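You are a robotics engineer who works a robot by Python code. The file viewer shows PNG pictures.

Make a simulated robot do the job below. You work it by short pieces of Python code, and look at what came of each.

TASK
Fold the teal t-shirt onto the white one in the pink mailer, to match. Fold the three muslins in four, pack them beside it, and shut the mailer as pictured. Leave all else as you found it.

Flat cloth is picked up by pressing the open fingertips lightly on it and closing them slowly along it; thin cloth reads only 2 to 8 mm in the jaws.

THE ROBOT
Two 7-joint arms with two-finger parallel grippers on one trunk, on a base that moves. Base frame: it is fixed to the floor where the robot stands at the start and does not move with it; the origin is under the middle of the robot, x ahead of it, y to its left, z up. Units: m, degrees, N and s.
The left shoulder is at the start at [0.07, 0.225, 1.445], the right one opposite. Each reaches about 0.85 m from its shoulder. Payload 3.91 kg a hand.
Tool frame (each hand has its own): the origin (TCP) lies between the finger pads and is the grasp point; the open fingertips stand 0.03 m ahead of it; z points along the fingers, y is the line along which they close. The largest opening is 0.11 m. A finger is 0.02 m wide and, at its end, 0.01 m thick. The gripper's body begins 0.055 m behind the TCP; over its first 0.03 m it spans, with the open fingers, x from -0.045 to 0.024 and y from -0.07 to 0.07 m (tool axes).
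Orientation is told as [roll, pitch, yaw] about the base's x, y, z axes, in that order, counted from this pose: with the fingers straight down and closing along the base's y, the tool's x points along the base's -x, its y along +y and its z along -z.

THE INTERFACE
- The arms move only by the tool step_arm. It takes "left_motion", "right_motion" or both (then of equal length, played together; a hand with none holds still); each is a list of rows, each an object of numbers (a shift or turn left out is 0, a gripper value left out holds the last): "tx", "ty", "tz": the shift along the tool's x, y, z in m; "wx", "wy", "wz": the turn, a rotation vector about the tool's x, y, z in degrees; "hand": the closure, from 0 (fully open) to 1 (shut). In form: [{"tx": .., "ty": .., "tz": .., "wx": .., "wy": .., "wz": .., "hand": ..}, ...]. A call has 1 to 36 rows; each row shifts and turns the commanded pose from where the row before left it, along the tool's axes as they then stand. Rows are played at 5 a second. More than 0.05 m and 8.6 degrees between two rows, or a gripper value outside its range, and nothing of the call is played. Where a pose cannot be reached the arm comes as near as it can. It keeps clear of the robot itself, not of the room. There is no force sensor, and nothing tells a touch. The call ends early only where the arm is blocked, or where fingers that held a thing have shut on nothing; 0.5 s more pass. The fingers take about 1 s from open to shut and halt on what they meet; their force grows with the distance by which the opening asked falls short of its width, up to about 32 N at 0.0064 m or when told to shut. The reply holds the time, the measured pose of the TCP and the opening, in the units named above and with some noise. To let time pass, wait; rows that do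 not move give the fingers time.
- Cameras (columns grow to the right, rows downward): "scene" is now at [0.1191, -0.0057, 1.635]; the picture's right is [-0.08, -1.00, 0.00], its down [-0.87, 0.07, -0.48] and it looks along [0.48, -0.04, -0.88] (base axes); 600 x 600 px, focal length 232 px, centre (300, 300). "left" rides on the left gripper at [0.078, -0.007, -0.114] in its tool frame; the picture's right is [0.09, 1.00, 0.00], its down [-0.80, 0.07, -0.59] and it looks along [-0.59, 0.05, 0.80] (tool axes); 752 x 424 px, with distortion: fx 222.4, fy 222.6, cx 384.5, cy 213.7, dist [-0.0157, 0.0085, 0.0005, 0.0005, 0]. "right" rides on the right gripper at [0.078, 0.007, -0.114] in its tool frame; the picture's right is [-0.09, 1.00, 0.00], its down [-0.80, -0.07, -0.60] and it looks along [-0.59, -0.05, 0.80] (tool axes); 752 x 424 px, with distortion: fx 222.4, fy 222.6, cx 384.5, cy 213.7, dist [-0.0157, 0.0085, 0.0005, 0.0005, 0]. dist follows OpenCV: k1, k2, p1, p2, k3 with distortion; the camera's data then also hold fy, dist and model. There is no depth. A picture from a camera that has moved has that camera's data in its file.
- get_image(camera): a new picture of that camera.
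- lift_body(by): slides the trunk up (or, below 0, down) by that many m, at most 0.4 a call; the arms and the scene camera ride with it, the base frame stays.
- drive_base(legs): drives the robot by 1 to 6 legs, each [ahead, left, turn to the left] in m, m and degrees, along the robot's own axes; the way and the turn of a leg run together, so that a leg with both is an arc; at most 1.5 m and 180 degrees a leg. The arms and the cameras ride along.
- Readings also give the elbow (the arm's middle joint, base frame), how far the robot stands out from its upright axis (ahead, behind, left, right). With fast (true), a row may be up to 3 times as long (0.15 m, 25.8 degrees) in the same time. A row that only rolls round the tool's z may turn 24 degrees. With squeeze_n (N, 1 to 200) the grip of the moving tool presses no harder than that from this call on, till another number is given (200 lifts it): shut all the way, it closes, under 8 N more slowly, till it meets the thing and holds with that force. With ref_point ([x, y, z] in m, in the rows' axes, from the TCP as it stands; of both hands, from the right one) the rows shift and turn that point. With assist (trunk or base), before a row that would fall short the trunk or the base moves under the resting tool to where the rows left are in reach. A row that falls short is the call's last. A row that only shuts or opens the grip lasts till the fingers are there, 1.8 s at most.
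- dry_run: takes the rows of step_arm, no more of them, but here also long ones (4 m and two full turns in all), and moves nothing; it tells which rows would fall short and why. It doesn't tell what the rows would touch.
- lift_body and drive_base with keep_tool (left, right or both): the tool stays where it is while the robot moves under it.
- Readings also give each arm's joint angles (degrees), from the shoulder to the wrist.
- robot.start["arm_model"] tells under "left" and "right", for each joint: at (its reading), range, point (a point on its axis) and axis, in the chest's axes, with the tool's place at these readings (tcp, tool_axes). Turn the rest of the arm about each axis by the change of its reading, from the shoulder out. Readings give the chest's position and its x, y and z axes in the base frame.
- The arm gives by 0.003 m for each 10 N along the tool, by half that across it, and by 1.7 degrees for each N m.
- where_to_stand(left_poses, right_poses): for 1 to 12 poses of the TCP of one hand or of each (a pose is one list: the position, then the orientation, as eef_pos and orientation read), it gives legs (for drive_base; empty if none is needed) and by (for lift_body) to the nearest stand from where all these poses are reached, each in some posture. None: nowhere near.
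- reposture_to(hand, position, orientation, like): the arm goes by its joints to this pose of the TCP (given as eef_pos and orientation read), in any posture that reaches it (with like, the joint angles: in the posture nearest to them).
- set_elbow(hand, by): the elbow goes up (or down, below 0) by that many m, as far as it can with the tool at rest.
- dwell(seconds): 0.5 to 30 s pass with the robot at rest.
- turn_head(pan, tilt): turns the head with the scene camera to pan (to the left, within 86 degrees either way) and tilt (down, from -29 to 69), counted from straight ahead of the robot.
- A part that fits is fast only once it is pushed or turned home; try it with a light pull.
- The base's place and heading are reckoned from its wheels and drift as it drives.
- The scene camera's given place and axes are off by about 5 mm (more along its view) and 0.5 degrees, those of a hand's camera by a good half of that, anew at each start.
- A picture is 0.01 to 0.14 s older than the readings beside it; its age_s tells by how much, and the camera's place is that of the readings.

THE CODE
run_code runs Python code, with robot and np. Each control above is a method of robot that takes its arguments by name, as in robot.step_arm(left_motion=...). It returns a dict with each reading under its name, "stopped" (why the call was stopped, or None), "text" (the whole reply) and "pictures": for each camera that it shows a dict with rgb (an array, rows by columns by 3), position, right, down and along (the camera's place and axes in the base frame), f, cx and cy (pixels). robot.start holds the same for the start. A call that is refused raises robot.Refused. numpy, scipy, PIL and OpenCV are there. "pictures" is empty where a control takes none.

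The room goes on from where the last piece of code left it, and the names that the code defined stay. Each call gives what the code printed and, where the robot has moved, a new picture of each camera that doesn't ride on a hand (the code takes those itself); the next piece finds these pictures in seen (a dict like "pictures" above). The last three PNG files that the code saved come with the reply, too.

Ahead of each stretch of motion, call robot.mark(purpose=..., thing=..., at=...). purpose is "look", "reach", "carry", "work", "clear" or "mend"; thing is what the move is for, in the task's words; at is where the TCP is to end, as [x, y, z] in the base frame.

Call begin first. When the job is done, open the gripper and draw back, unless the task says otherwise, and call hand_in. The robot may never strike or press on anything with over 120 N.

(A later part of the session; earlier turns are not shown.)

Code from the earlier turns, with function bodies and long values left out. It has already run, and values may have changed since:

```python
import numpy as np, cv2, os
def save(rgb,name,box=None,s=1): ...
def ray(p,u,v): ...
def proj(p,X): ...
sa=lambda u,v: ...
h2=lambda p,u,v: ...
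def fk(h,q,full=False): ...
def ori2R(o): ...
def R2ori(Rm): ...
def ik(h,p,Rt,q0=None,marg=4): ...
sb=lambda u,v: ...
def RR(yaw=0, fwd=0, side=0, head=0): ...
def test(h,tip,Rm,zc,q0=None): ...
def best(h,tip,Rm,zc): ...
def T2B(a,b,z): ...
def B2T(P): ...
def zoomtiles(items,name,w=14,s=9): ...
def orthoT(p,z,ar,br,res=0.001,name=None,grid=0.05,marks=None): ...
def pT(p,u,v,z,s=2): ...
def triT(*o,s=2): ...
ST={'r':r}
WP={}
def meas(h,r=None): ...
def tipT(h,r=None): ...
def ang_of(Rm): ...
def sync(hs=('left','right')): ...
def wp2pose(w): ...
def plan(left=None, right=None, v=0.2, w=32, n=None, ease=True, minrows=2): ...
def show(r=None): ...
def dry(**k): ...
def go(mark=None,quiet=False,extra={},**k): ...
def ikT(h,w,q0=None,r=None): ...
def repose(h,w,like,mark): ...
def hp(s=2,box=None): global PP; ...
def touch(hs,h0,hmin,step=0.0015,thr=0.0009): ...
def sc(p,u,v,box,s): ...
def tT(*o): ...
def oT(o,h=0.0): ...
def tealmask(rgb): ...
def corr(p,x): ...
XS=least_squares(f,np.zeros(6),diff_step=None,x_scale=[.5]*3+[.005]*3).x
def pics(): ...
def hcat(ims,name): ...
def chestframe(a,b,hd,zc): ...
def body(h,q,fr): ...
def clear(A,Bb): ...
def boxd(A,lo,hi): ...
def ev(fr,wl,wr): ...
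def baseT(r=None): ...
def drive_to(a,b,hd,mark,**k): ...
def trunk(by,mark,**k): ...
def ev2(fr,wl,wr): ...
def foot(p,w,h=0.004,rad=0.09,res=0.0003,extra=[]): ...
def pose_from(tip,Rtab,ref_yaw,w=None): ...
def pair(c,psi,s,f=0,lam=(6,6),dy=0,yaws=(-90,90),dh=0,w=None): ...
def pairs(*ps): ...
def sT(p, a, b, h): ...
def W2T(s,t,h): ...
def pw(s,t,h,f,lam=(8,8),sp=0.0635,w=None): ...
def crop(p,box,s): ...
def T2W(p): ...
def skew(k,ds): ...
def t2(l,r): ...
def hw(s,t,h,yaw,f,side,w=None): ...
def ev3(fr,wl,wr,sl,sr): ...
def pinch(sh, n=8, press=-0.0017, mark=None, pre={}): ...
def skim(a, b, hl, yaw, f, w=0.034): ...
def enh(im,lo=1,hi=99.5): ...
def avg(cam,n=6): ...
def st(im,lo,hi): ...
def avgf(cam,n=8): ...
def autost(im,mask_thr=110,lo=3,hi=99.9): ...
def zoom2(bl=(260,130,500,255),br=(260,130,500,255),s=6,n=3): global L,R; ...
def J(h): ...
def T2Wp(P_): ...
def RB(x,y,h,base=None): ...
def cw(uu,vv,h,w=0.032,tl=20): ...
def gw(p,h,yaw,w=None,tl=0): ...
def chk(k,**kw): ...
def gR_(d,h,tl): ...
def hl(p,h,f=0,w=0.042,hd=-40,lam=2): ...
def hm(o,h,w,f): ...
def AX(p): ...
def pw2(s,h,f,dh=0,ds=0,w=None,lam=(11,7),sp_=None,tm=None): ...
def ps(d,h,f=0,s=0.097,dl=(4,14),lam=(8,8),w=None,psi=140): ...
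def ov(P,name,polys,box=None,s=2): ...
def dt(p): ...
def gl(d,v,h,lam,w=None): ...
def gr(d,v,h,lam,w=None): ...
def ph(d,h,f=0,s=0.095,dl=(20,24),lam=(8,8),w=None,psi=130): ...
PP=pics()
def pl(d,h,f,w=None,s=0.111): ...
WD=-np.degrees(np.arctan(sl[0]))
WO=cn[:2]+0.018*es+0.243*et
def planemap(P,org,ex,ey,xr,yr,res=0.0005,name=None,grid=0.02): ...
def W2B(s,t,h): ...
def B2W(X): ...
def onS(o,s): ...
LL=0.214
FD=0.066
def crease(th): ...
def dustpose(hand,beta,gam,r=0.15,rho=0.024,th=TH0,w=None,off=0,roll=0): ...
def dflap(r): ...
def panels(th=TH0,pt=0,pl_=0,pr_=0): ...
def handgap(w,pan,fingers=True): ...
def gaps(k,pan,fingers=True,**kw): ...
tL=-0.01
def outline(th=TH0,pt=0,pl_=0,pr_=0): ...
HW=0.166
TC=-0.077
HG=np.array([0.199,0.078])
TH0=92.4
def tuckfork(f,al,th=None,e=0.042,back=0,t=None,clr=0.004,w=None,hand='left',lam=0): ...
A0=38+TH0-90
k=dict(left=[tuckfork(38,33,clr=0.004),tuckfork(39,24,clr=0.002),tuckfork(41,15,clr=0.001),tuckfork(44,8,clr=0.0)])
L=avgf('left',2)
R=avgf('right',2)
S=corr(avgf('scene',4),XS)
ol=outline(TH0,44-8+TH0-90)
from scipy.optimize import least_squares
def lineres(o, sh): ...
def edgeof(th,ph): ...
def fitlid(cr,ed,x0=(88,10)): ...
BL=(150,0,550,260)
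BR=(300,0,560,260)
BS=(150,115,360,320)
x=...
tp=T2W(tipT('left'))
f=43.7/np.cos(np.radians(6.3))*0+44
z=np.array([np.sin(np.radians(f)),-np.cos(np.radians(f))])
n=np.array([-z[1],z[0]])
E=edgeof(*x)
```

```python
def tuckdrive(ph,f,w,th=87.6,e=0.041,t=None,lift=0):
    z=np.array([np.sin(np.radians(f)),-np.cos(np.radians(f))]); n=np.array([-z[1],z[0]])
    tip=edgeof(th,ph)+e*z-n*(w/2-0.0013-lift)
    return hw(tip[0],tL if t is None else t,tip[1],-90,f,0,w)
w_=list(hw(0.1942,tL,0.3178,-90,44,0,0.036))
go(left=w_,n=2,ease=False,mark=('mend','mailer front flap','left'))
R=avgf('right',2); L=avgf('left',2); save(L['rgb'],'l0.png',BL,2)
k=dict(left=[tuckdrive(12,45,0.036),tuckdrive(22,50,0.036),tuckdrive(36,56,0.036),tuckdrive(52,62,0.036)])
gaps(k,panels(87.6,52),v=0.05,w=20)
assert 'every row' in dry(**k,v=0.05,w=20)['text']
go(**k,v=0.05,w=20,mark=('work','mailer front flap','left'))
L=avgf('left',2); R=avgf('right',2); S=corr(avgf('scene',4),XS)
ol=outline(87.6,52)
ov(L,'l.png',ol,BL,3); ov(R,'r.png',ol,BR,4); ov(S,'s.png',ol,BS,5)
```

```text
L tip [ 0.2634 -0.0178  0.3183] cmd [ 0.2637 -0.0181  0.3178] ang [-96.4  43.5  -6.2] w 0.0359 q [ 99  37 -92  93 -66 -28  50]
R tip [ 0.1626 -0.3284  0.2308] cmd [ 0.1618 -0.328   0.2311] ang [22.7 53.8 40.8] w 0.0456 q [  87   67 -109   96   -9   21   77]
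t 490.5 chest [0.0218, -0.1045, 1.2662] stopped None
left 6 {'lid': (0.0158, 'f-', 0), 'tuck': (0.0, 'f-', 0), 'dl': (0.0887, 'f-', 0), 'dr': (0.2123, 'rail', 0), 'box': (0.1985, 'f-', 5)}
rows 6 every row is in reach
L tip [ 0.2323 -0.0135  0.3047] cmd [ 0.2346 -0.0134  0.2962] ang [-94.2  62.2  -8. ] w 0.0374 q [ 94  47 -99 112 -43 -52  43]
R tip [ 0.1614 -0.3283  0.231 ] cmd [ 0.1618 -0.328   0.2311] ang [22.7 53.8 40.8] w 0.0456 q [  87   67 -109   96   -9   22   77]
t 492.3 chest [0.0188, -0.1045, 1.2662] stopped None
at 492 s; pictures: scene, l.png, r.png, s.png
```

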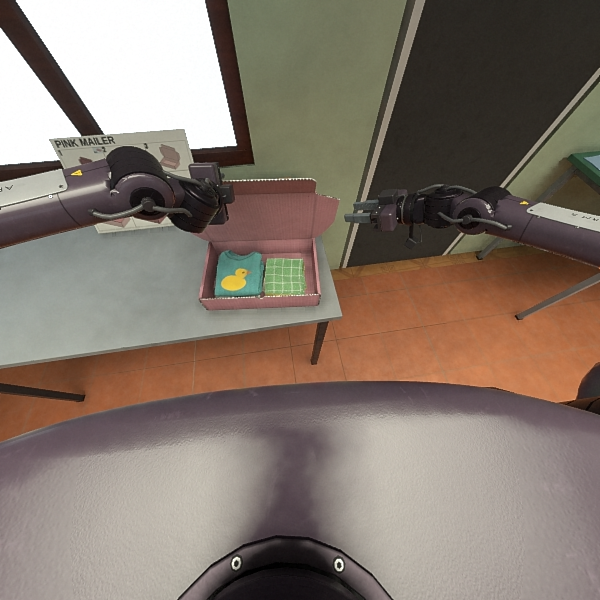

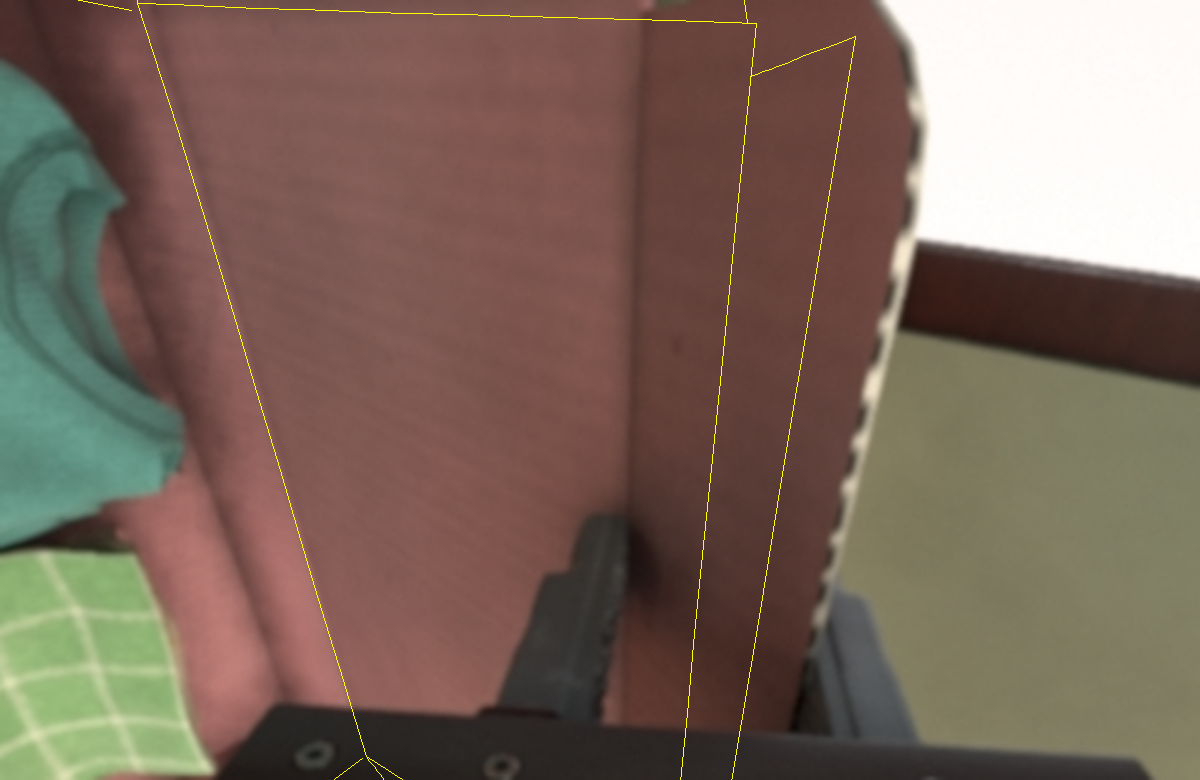

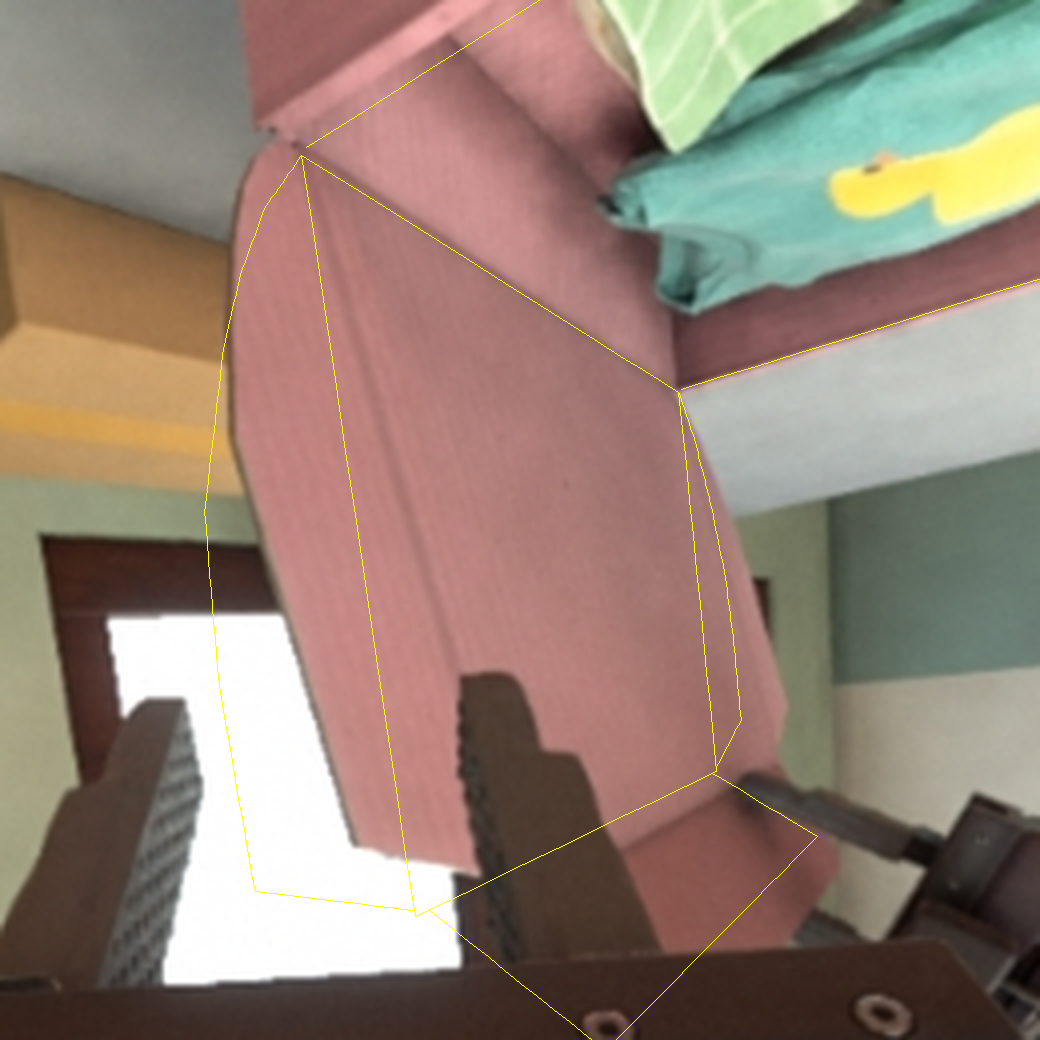

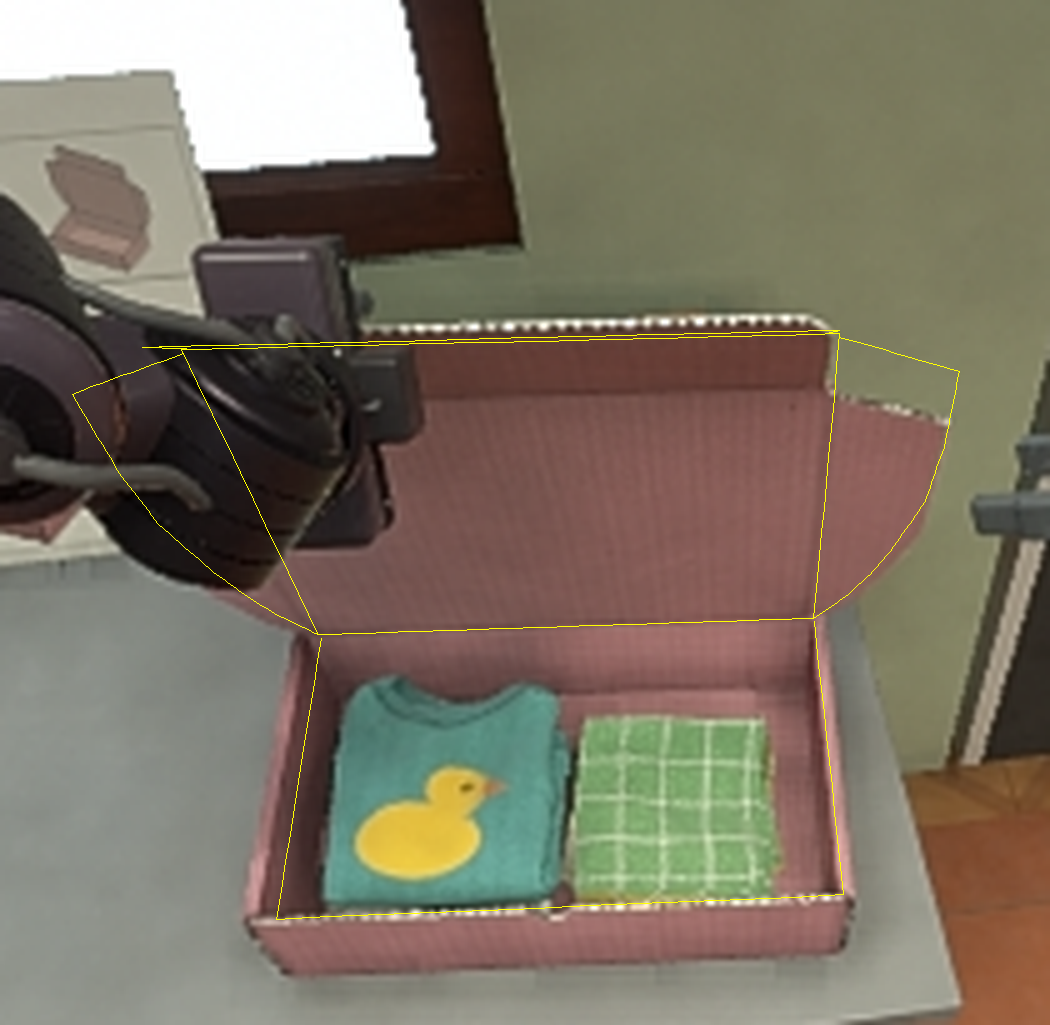

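```python
x=fitlid([sc(L,637,250,BL,3),sc(L,629,480,BL,3),sc(R,680,818,BR,4),sc(S,600,393,BS,5)],[sc(L,893,280,BL,3),sc(L,845,480,BL,3),sc(S,600,323,BS,5)])
def rel(x,f):
    tp=T2W(tipT('left')); z=np.array([np.sin(np.radians(f)),-np.cos(np.radians(f))]); n=np.array([-z[1],z[0]]); E=edgeof(*x); C=crease(x[0]); g=ST['r']['left_gripper_width']/2
    ft=tp[[0,2]]-n*g; a=np.radians(x[0]-x[1]); fd=np.array([-np.cos(a),np.sin(a)]); fn=np.array([-np.sin(a),-np.cos(a)])
    print('e',((tp[[0,2]]-E)@z).round(4),'edge to rear finger',(g-(E-tp[[0,2]])@n).round(4),'front tip: along flap',((ft-C)@fd).round(4),'off flap',((ft-C)@fn).round(4),'alpha',round(f-(90-x[0]+x[1]),1))
rel(x,62.3)
m=T2W(tipT('left'))
go(left=hw(m[0]+0.001,tL,m[2]+0.0015,-90,62,0,None),n=1,mark=('mend','mailer front flap','left'))
L=avgf('left',2); R=avgf('right',2); S=corr(avgf('scene',4),XS)
ol=outline(*x)
ov(L,'l.png',ol,BL,3); ov(R,'r.png',ol,BR,4); ov(S,'s.png',ol,BS,5)
```

```text
theta,phi [78.2 17.6] res [-0.0004 -0.     -0.0003  0.0004  0.0003  0.0006 -0.0007]
e 0.0539 edge to rear finger 0.0016 front tip: along flap 0.0013 off flap 0.0009 alpha 32.8
L tip [ 0.2332 -0.0132  0.3069] cmd [ 0.2333 -0.0132  0.3062] ang [-94.4  61.3  -7.9] w 0.0371 q [  96   47 -100  112  -46  -51   46]
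R tip [ 0.1627 -0.3283  0.2309] cmd [ 0.1618 -0.328   0.2311] ang [22.7 53.8 40.8] w 0.0456 q [  87   67 -109   96   -9   21   77]
t 493.5 chest [0.0217, -0.1042, 1.2665] stopped None
at 494 s; pictures: scene, l.png, r.png, s.png
```

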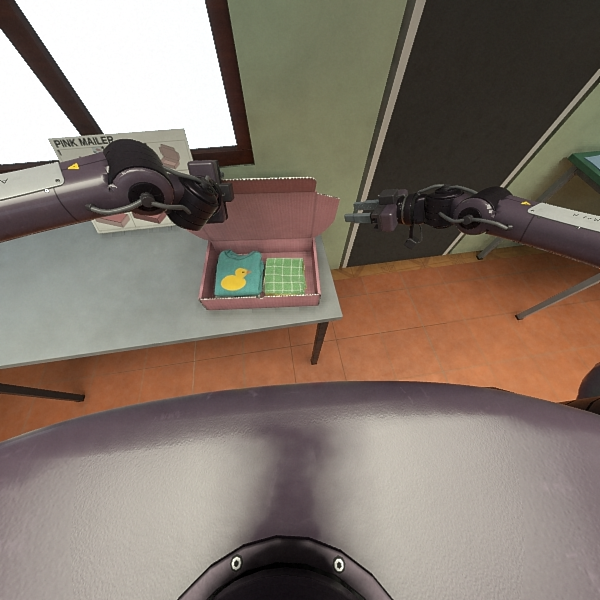

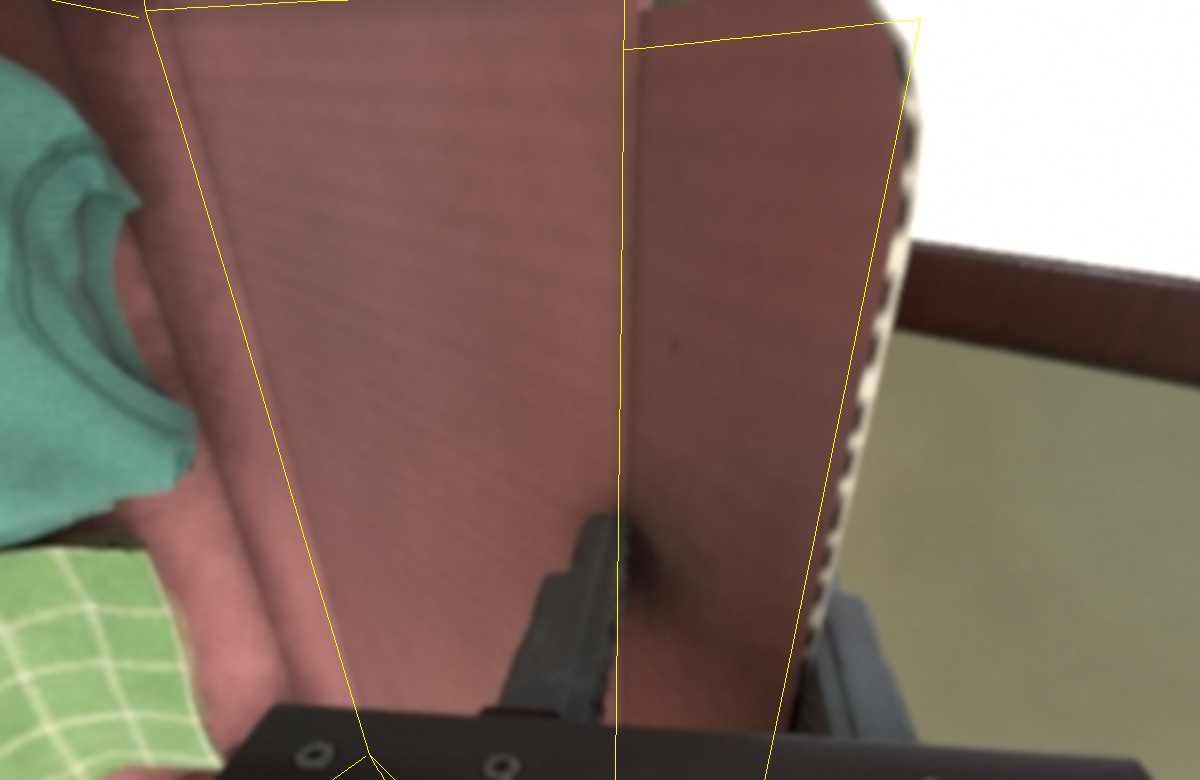

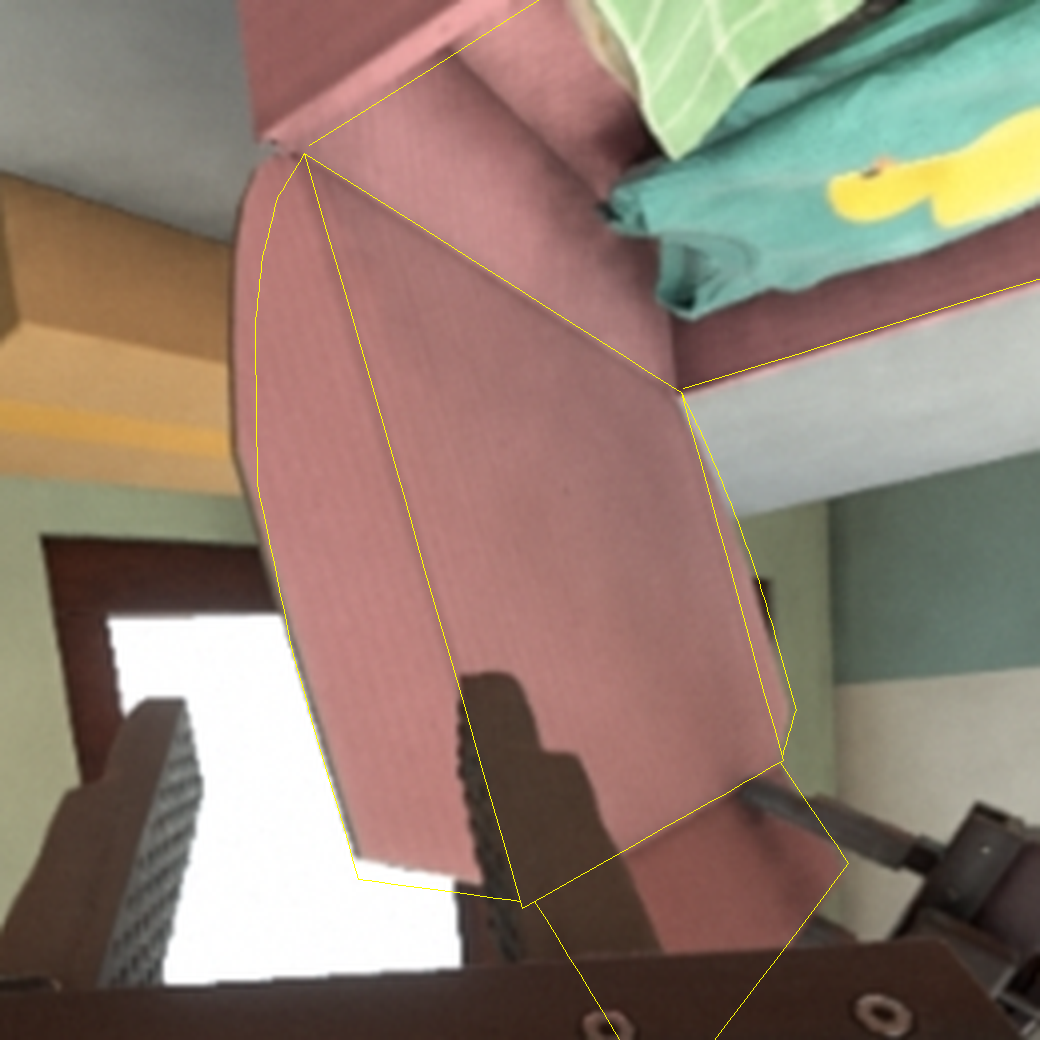

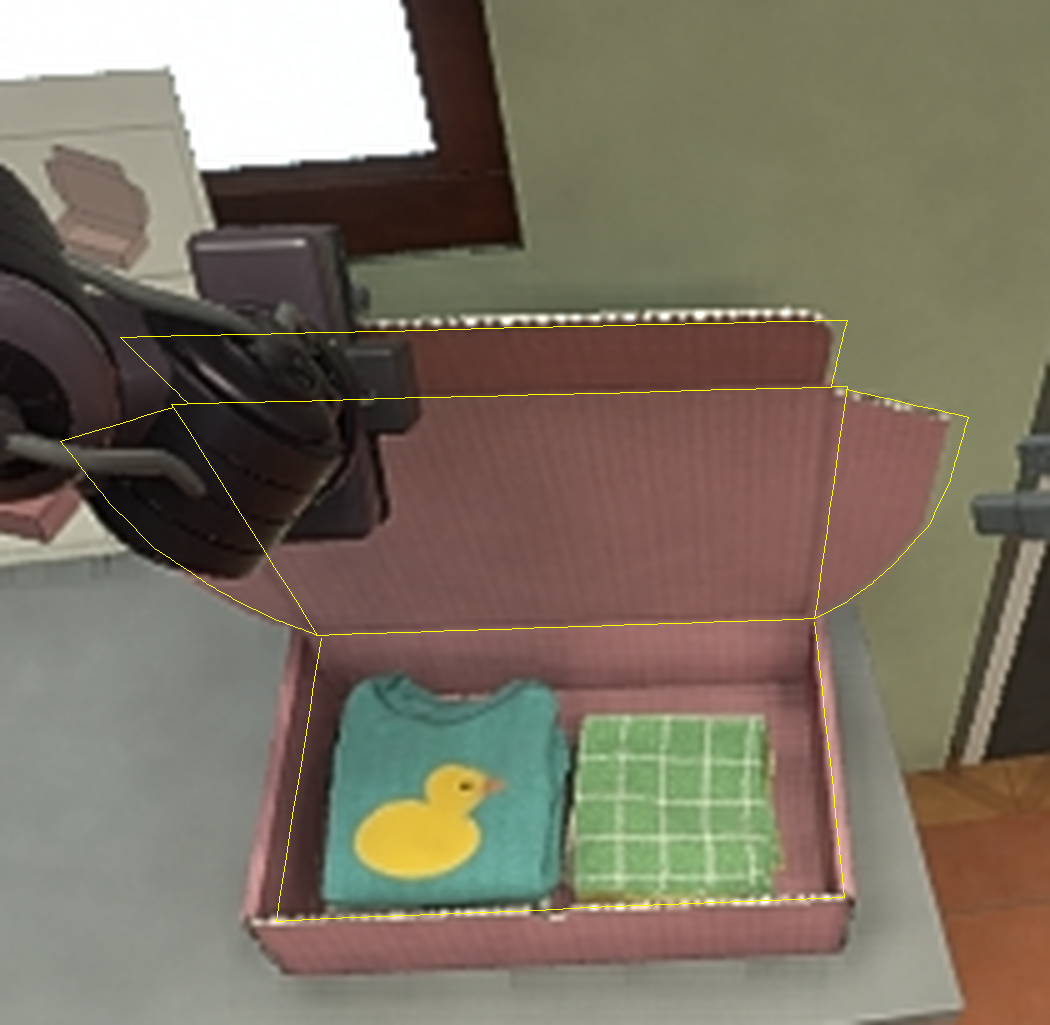

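```python
def tuckfk(th,ph,f,e=0.053,dz=0.0,w=None):
    al=f-(90-th+ph); w0=e*np.tan(np.radians(al))+0.003/np.cos(np.radians(al)) if w is None else w
    z=np.array([np.sin(np.radians(f)),-np.cos(np.radians(f))]); n=np.array([-z[1],z[0]])
    tip=edgeof(th,ph)+e*z-n*(w0/2-0.0015)
    return hw(tip[0],tL,tip[1]+dz,-90,f,0,w0)
print(T2W(tuckfk(78.2,17.6,62,0.054)[:3]),tuckfk(78.2,17.6,62,0.054)[6],T2W(tipT('left')))
k=dict(left=[tuckfk(80,25,62,dz=0.001),tuckfk(82,34,62,dz=0.001)])
assert 'every row' in dry(**k,n=4,ease=False)['text']
go(**k,n=4,ease=False,extra=dict(squeeze_n=26),mark=('work','mailer front flap','left'))
print('asked w',WP['left'][6])
L=avgf('left',2); R=avgf('right',2); S=corr(avgf('scene',4),XS)
ol=outline(82,34)
ov(L,'l.png',ol,BL,3); ov(R,'r.png',ol,BR,4); ov(S,'s.png',ol,BS,5)
```

```text
[ 0.1623 -0.01    0.3041] 0.03809547281767461 [ 0.1633 -0.01    0.3069]
rows 4 every row is in reach
!! clock: 495.9
left_eef_pos: [0.645, 0.0109, 1.1037]
left_orientation: [61.7, 0.1, -93.5]
left_gripper_width: 0.0218
left_joint angles: [95.9, 46.5, -99.8, 111.3, -44.4, -50.4, 44.5]
left_elbow: [0.323, 0.315, 1.286]
right_eef_pos: [0.612, -0.3321, 1.0267]
right_orientation: [5.7, -63.3, 46.3]
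right_gripper_width: 0.0456
right_joint angles: [87.2, 67.2, -108.6, 96.2, -9.3, 21.4, 77.4]
right_elbow: [0.205, -0.604, 1.254]
left joints allow a turn about the tool's z of: [250.0, -290.0]
trunk travel left (down, up): [-0.761, 0.179]
robot x, y, heading: [0.0174, -0.1021, -2.0]
stands out: [0.66, 0.26, 0.5, 0.56]
chest position: [0.0215, -0.1043, 1.2666]
chest axes: [[0.9994, -0.0333, -0.0025], [0.0333, 0.9994, 0.0004], [0.0025, -0.0005, 1.0]]
head pan, tilt: [-4.8, 61.1]
stopped in row 4 (left hand): the held thing left the tool; the commanded pose is now the measured one
L tip [ 0.2371 -0.0143  0.307 ] cmd [ 0.2371 -0.0138  0.3065] ang [-94.5  61.4  -8. ] w 0.0218 q [  96   46 -100  111  -44  -50   44]
R tip [ 0.1624 -0.3285  0.2308] cmd [ 0.1618 -0.328   0.2311] ang [22.7 53.8 40.8] w 0.0456 q [  87   67 -109   96   -9   21   77]
t 495.9 chest [0.0215, -0.1043, 1.2666] stopped stopped in row 4 (left hand): the held thing left the tool; the commanded pose is now the measured one
Traceback (most recent call last):
  File "code222", line 10, in <module>
    go(**k,n=4,ease=False,extra=dict(squeeze_n=26),mark=('work','mailer front flap','left'))
    ~~^^^^^^^^^^^^^^^^^^^^^^^^^^^^^^^^^^^^^^^^^^^^^^^^^^^^^^^^^^^^^^^^^^^^^^^^^^^^^^^^^^^^^^
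  File "code9", line 91, in go
    print('!!',r['text']); show(); sync(tuple(o)); raise RuntimeError('stopped')
                                                   ^^^^^^^^^^^^^^^^^^^^^^^^^^^^^
RuntimeError: stopped
at 496 s; pictures: scene
```

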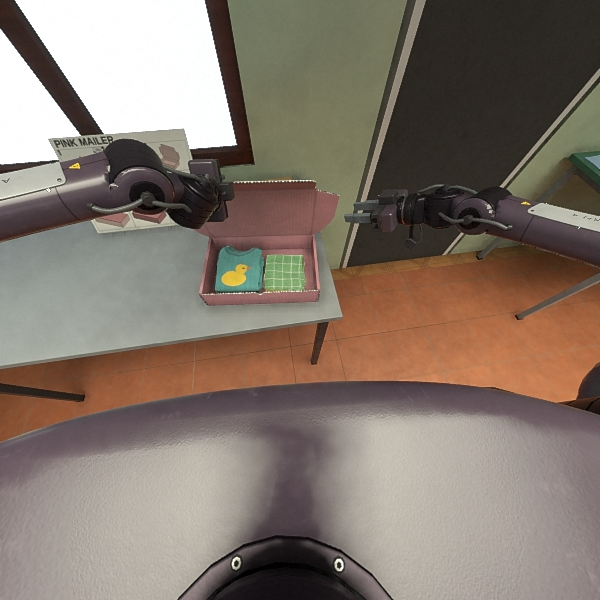

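```python
L=avgf('left',3); R=avgf('right',3); S=corr(avgf('scene',6),XS)
ol=outline(82,34)
ov(L,'l.png',ol,(0,0,600,300),2.4); ov(R,'r.png',ol,(280,0,700,280),3); ov(S,'s.png',ol,(150,150,360,335),6)
```

```text
at 496 s; pictures: l.png, r.png, s.png
```

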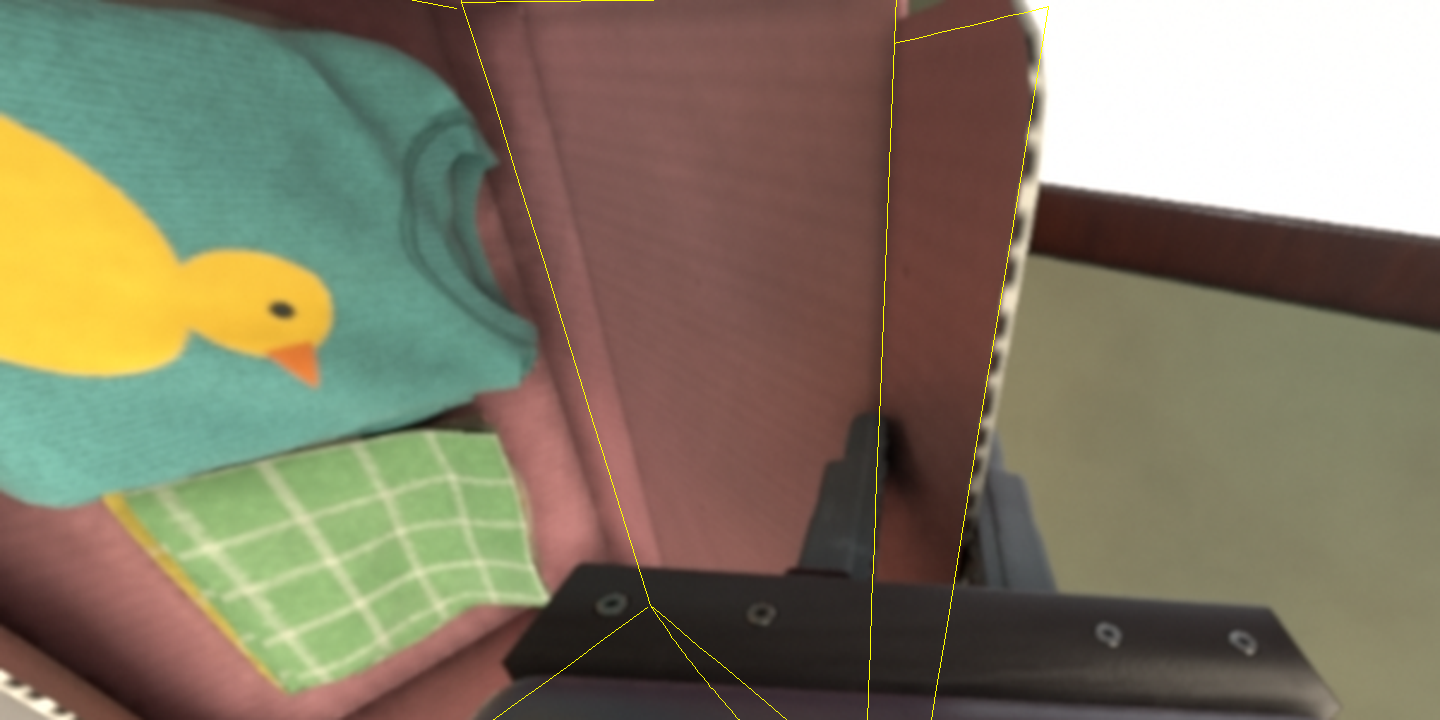

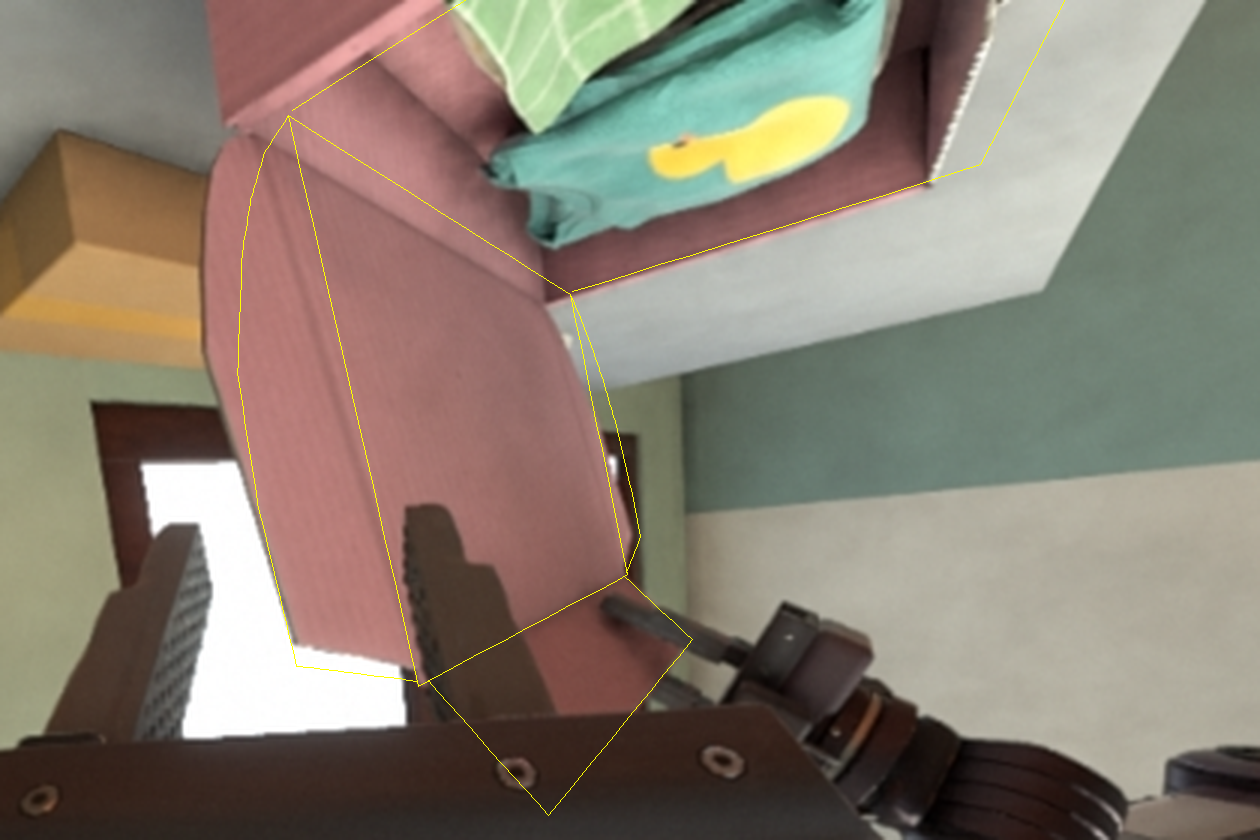

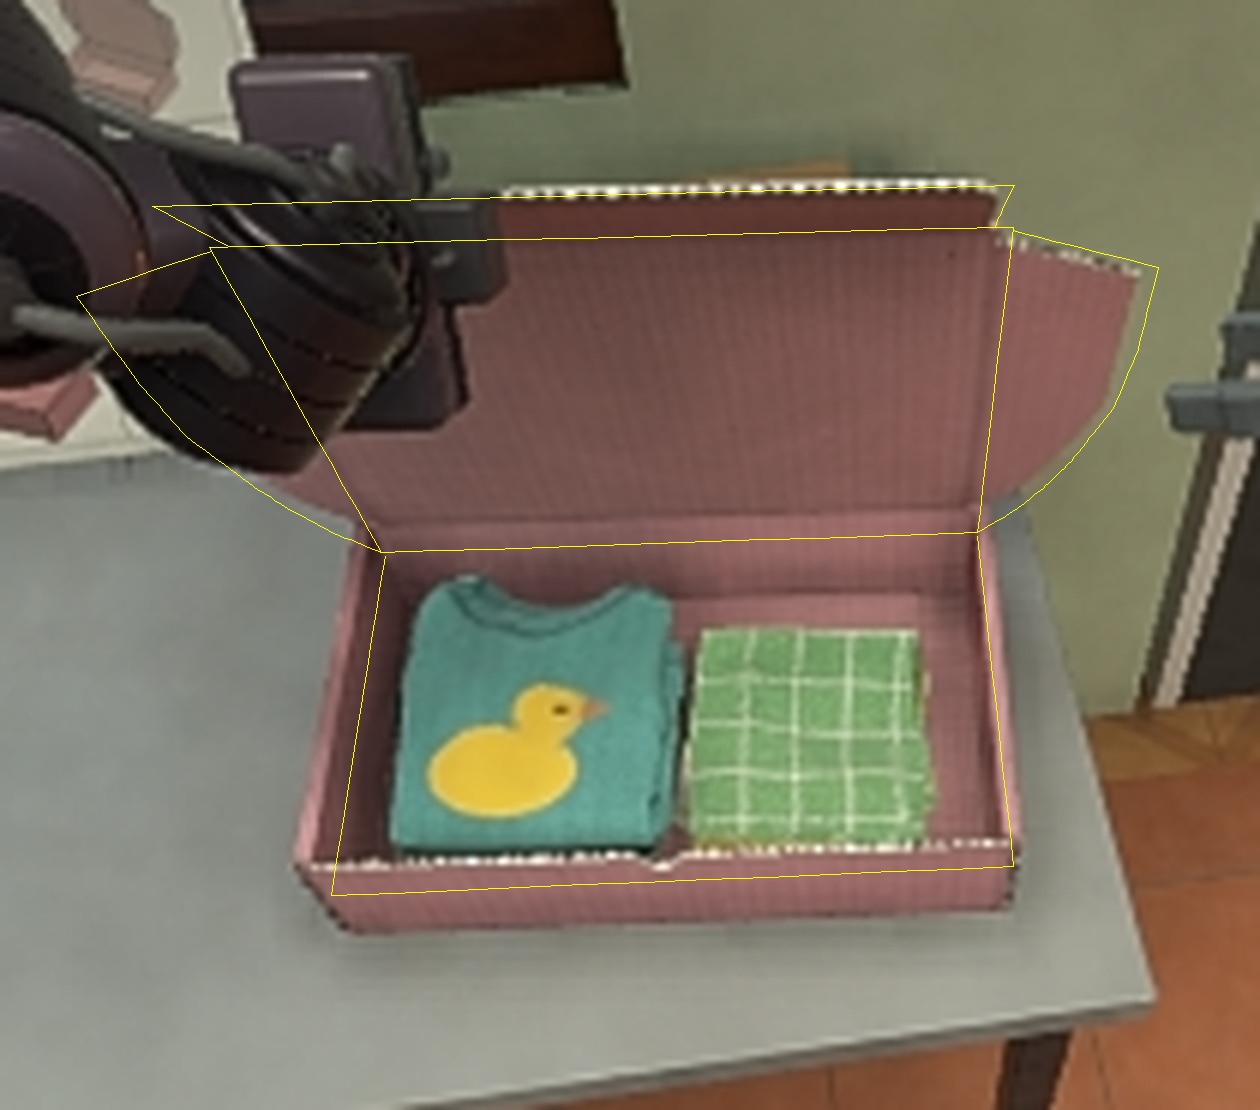

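```python
BR2=(280,0,700,280); BS2=(150,150,360,335)
print('FL R',T2W(oT(sc(R,932,182,BR2,3),0.077)),' model px ->',T2W(oT(sc(R,981,164,BR2,3),0.077)))
for u,v in ((330,866),(500,860),(850,849),(1000,843)): print('S',T2W(oT(sc(S,u,v,BS2,6),0.077)))
print('S model',T2W(oT(sc(S,332,895,BS2,6),0.077)))
print('hinge',tT(sc(R,546,302,BR2,3),sc(S,372,525,BS2,6))[1],T2W(tT(sc(R,546,302,BR2,3),sc(S,372,525,BS2,6))[0]),T2W(tT(sc(R,262,140,BR2,3),sc(S,968,506,BS2,6))[0]))
s_=least_squares(lambda x:[lineres(o,x) for o in (sc(L,560,170,(0,0),2.4),sc(L,625,430,(0,0),2.4),sc(R,420,230,BR2,3),sc(S,700,514,BS2,6))],(0.21,0.08)); print(s_.x,s_.fun)
print('carton',T2W(tT(sc(R,75,243,BR2,3),sc(S,850,235,BS2,6))[0]),T2W(oT(sc(R,60,131,BR2,3),0.0)))
```

```text
FL R [0.0007 0.0909 0.077 ]  model px -> [-0.018   0.0864  0.077 ]
S [-0.0014  0.0898  0.077 ]
S [-0.002   0.0078  0.077 ]
S [-0.0042 -0.1632  0.077 ]
S [-0.0043 -0.2375  0.077 ]
S model [-0.0177  0.0866  0.077 ]
hinge [0.0008, 0.0008] [0.2205 0.0973 0.0762] [ 0.2167 -0.2387  0.0786]
[0.21846801 0.07739415] [-0.00105021  0.00149183  0.00115617 -0.00158029]
carton [ 0.4521 -0.1747  0.0472] [ 0.3699 -0.2143  0.    ]
at 496 s; pictures: none, as the robot has not moved
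```

```python
import inspect
print(HG,LL,TC,HW,FD,WO,WD)
print(WP)
show()
```

```text
[0.199 0.078] 0.214 -0.077 0.166 0.066 [0.07349124 0.02234548] -9.048141812973293
{'left': array([ 2.37117813e-01, -1.43090106e-02,  3.06977375e-01, -9.44783991e+01,
        6.13929492e+01, -8.04524053e+00,  2.24829557e-02]), 'right': array([ 1.61834921e-01, -3.28014230e-01,  2.31096484e-01,  2.30911328e+01,
        5.35205356e+01,  4.09199892e+01,  4.50000000e-02])}
L tip [ 0.2371 -0.0143  0.307 ] cmd [ 0.2371 -0.0143  0.307 ] ang [-94.5  61.4  -8. ] w 0.0218 q [  96   46 -100  111  -44  -50   44]
R tip [ 0.1624 -0.3285  0.2308] cmd [ 0.1618 -0.328   0.2311] ang [22.7 53.8 40.8] w 0.0456 q [  87   67 -109   96   -9   21   77]
t 495.9 chest [0.0215, -0.1043, 1.2666] stopped stopped in row 4 (left hand): the held thing left the tool; the commanded pose is now the measured one
at 496 s; pictures: none, as the robot has not moved
```

```python
hp(2); save(PP['scene']['rgb'],'s.png',None,2)
```

```text
at 496 s; pictures: l.png, r.png, s.png
```

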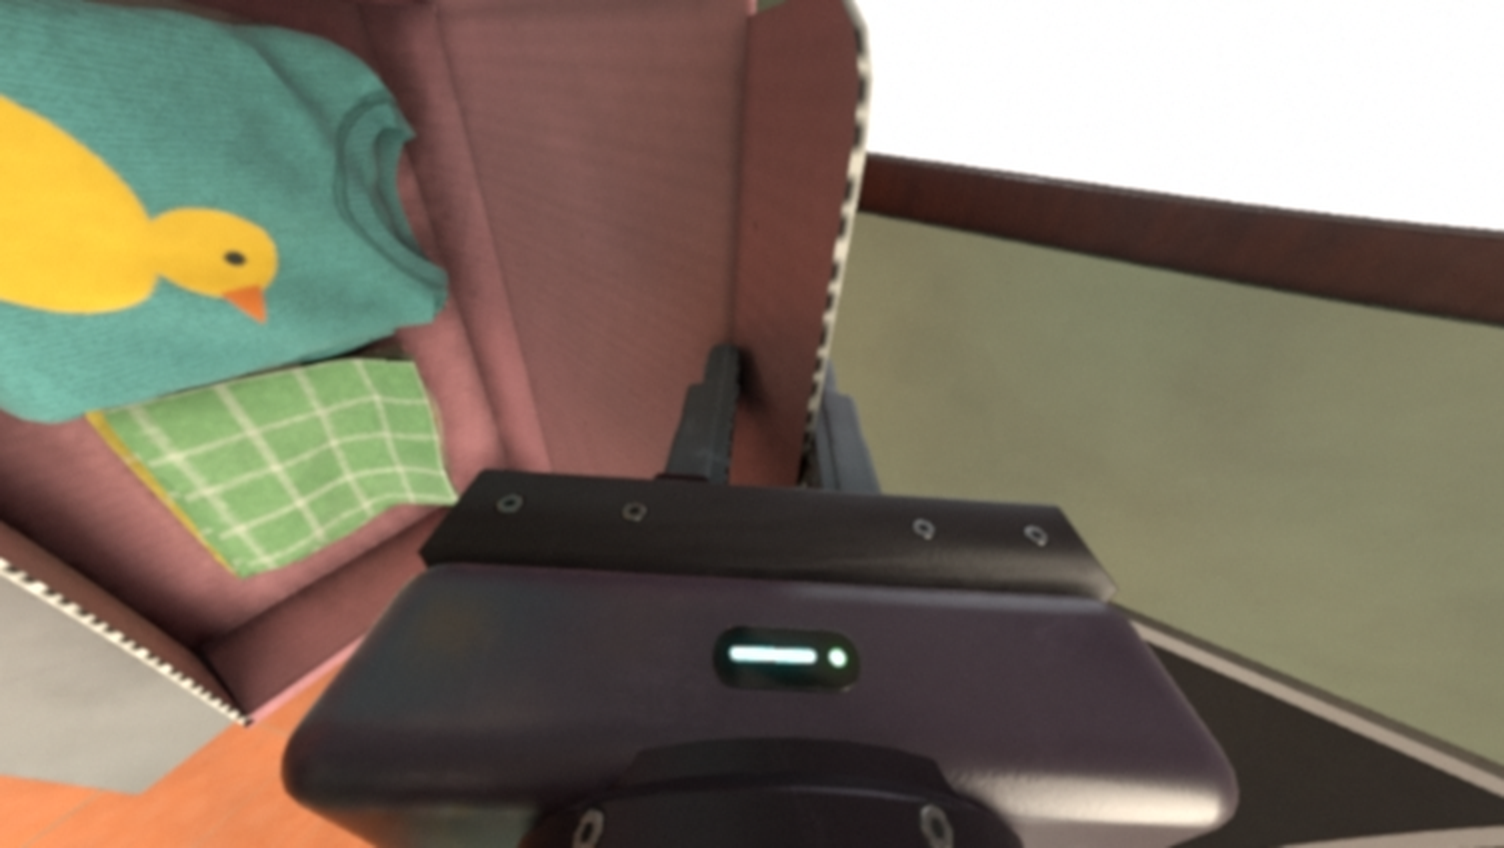

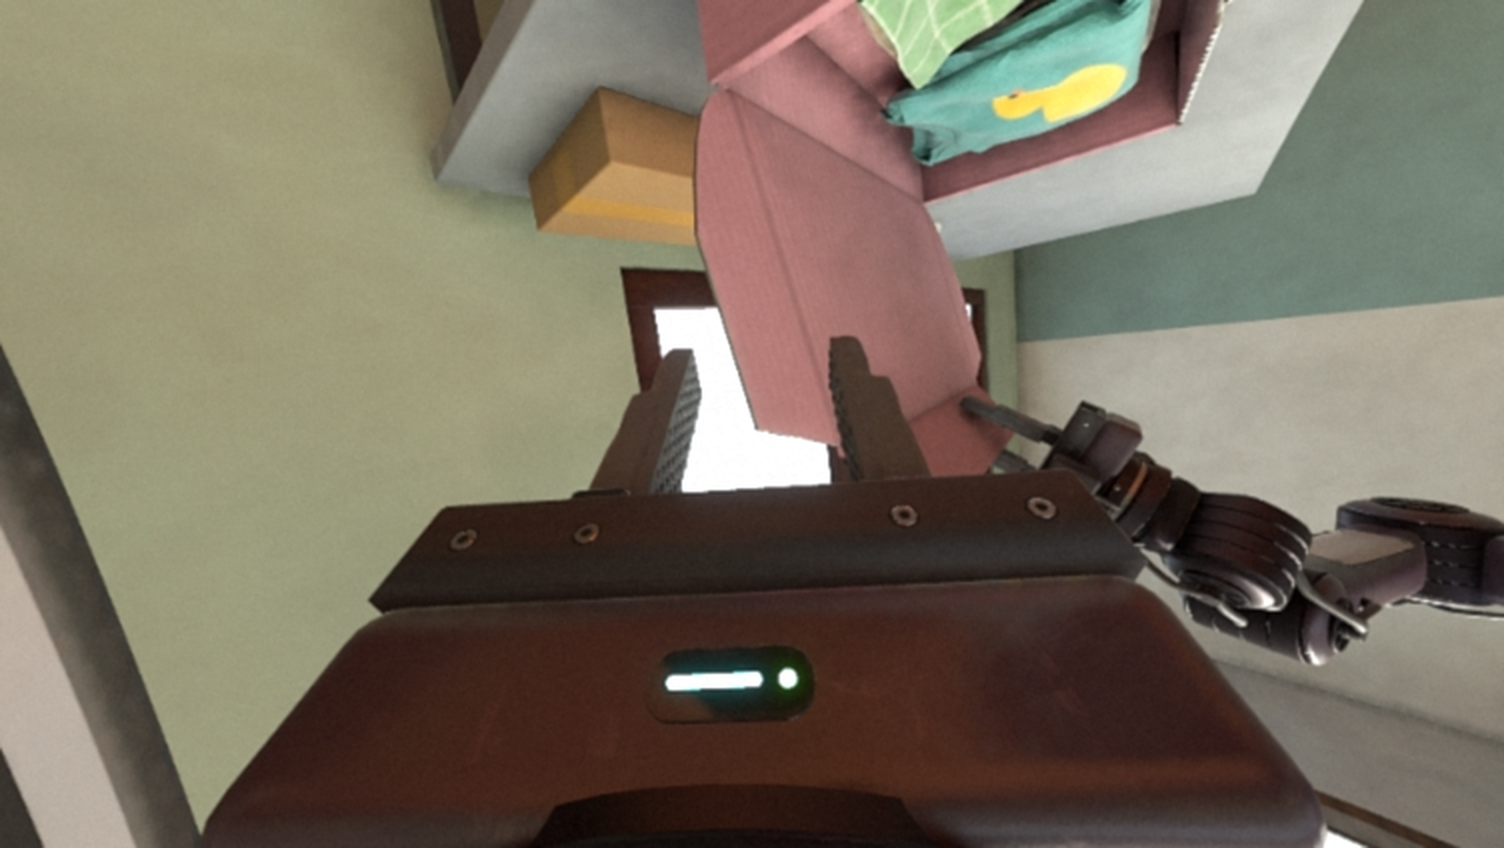

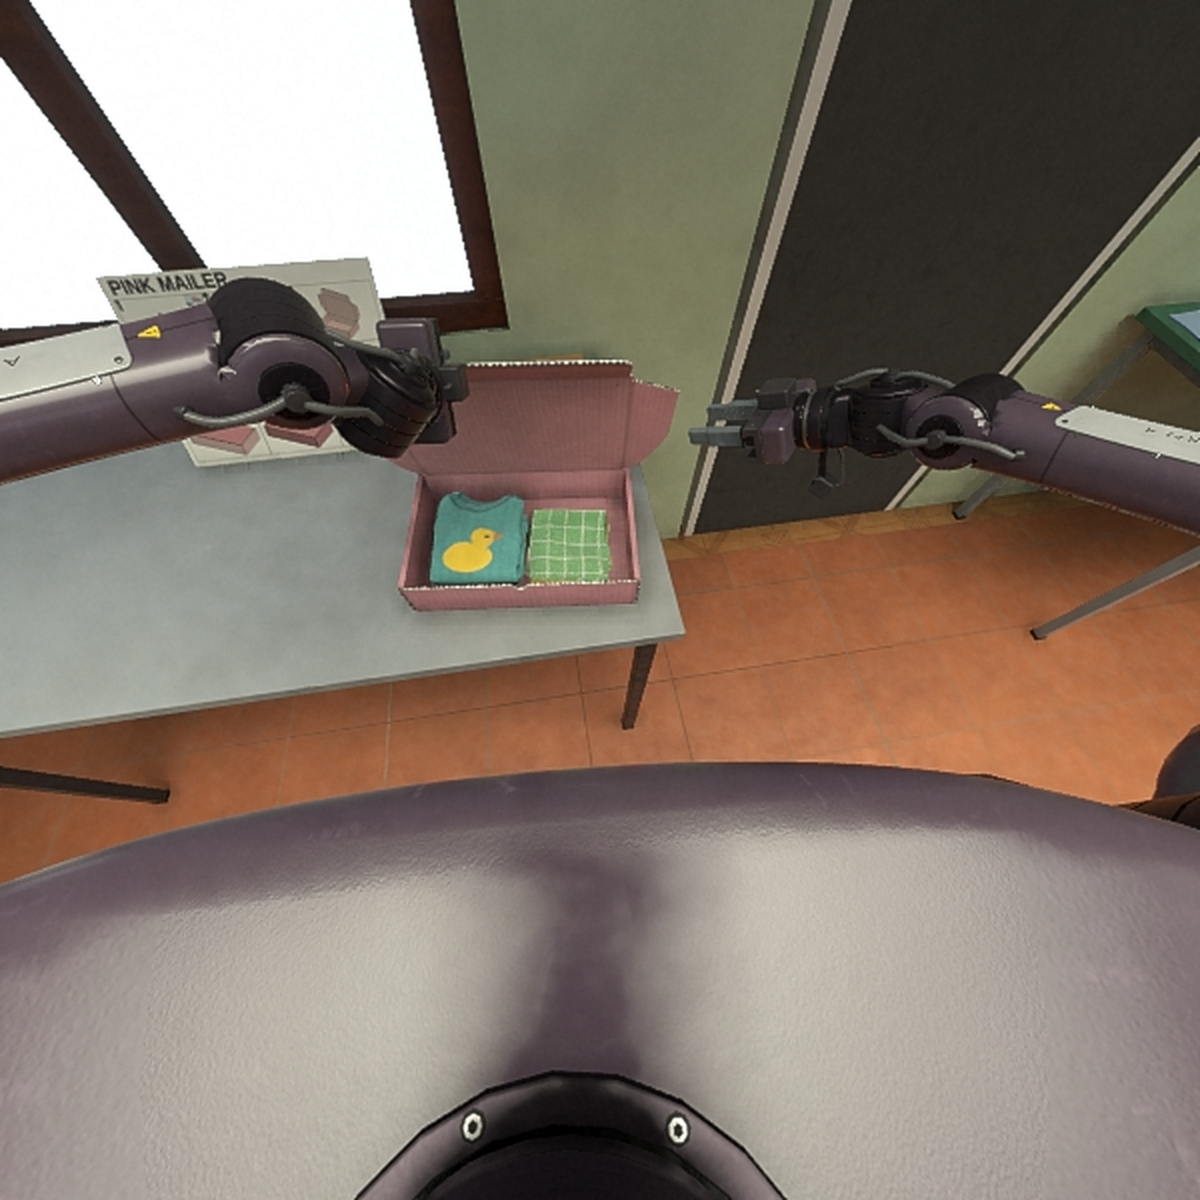

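```python
HG=np.array([0.218,0.078])
print(T2W(tipT('left')), T2W(tuckfk(77,29,62,w=0.0218)[:3]), tuckfk(77,29,62,w=0.0218), WP['left'])
rel((77,29),62)
pathT=[(78,37,70,0.024,-0.003),(80,46,78,0.026,-0.003),(83,62,89,0.027,-0.003),(86,80,100,0.027,-0.002),(88,95,109,0.027,-0.002),(88,108,118,0.027,-0.002)]
wpsT=[tuckfk(a,b,c,w=d,dz=e) for a,b,c,d,e in pathT]
for x in wpsT: print(T2W(x[:3]),np.round(x[3:],3))
d=dry(left=wpsT,v=0.05,w=15)
o=plan(left=wpsT,v=0.05,w=15)
q=J('left')
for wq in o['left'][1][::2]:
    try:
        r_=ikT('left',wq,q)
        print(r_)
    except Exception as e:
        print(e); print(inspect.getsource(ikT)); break
```

```text
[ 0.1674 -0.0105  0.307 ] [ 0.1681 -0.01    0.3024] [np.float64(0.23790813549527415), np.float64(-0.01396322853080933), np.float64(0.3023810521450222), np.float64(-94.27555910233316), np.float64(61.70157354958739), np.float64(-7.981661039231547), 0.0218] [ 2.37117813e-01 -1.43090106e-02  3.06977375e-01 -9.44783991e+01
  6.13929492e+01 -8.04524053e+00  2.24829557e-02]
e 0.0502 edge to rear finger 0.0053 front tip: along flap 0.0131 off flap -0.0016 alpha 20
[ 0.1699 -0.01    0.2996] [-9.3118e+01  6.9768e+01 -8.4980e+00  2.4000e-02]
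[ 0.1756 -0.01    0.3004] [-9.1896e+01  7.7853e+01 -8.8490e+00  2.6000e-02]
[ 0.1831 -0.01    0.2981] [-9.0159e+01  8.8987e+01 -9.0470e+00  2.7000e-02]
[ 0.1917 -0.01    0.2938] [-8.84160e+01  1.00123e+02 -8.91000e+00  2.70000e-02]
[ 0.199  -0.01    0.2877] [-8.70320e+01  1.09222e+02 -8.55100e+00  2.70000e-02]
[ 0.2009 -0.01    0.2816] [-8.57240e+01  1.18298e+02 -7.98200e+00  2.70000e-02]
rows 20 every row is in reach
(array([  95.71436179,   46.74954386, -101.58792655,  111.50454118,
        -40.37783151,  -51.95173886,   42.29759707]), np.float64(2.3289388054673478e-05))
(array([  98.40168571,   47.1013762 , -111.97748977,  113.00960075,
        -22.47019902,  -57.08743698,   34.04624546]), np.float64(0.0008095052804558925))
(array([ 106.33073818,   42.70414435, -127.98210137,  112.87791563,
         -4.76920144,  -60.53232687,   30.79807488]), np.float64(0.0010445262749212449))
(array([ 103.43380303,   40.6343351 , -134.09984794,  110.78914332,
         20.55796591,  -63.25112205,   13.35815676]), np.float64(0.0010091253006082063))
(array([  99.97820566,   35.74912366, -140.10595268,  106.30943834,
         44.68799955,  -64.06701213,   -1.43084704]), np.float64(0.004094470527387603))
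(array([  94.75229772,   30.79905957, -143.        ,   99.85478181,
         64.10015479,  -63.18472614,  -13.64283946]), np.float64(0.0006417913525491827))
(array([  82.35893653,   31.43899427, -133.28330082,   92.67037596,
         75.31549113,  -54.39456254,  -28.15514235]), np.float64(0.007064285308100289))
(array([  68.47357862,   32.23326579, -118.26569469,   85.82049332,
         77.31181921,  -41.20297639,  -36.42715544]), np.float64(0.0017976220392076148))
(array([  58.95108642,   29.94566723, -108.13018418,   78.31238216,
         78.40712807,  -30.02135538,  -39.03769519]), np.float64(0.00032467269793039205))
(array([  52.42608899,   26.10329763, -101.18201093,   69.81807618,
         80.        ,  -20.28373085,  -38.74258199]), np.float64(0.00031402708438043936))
at 496 s; pictures: scene
```

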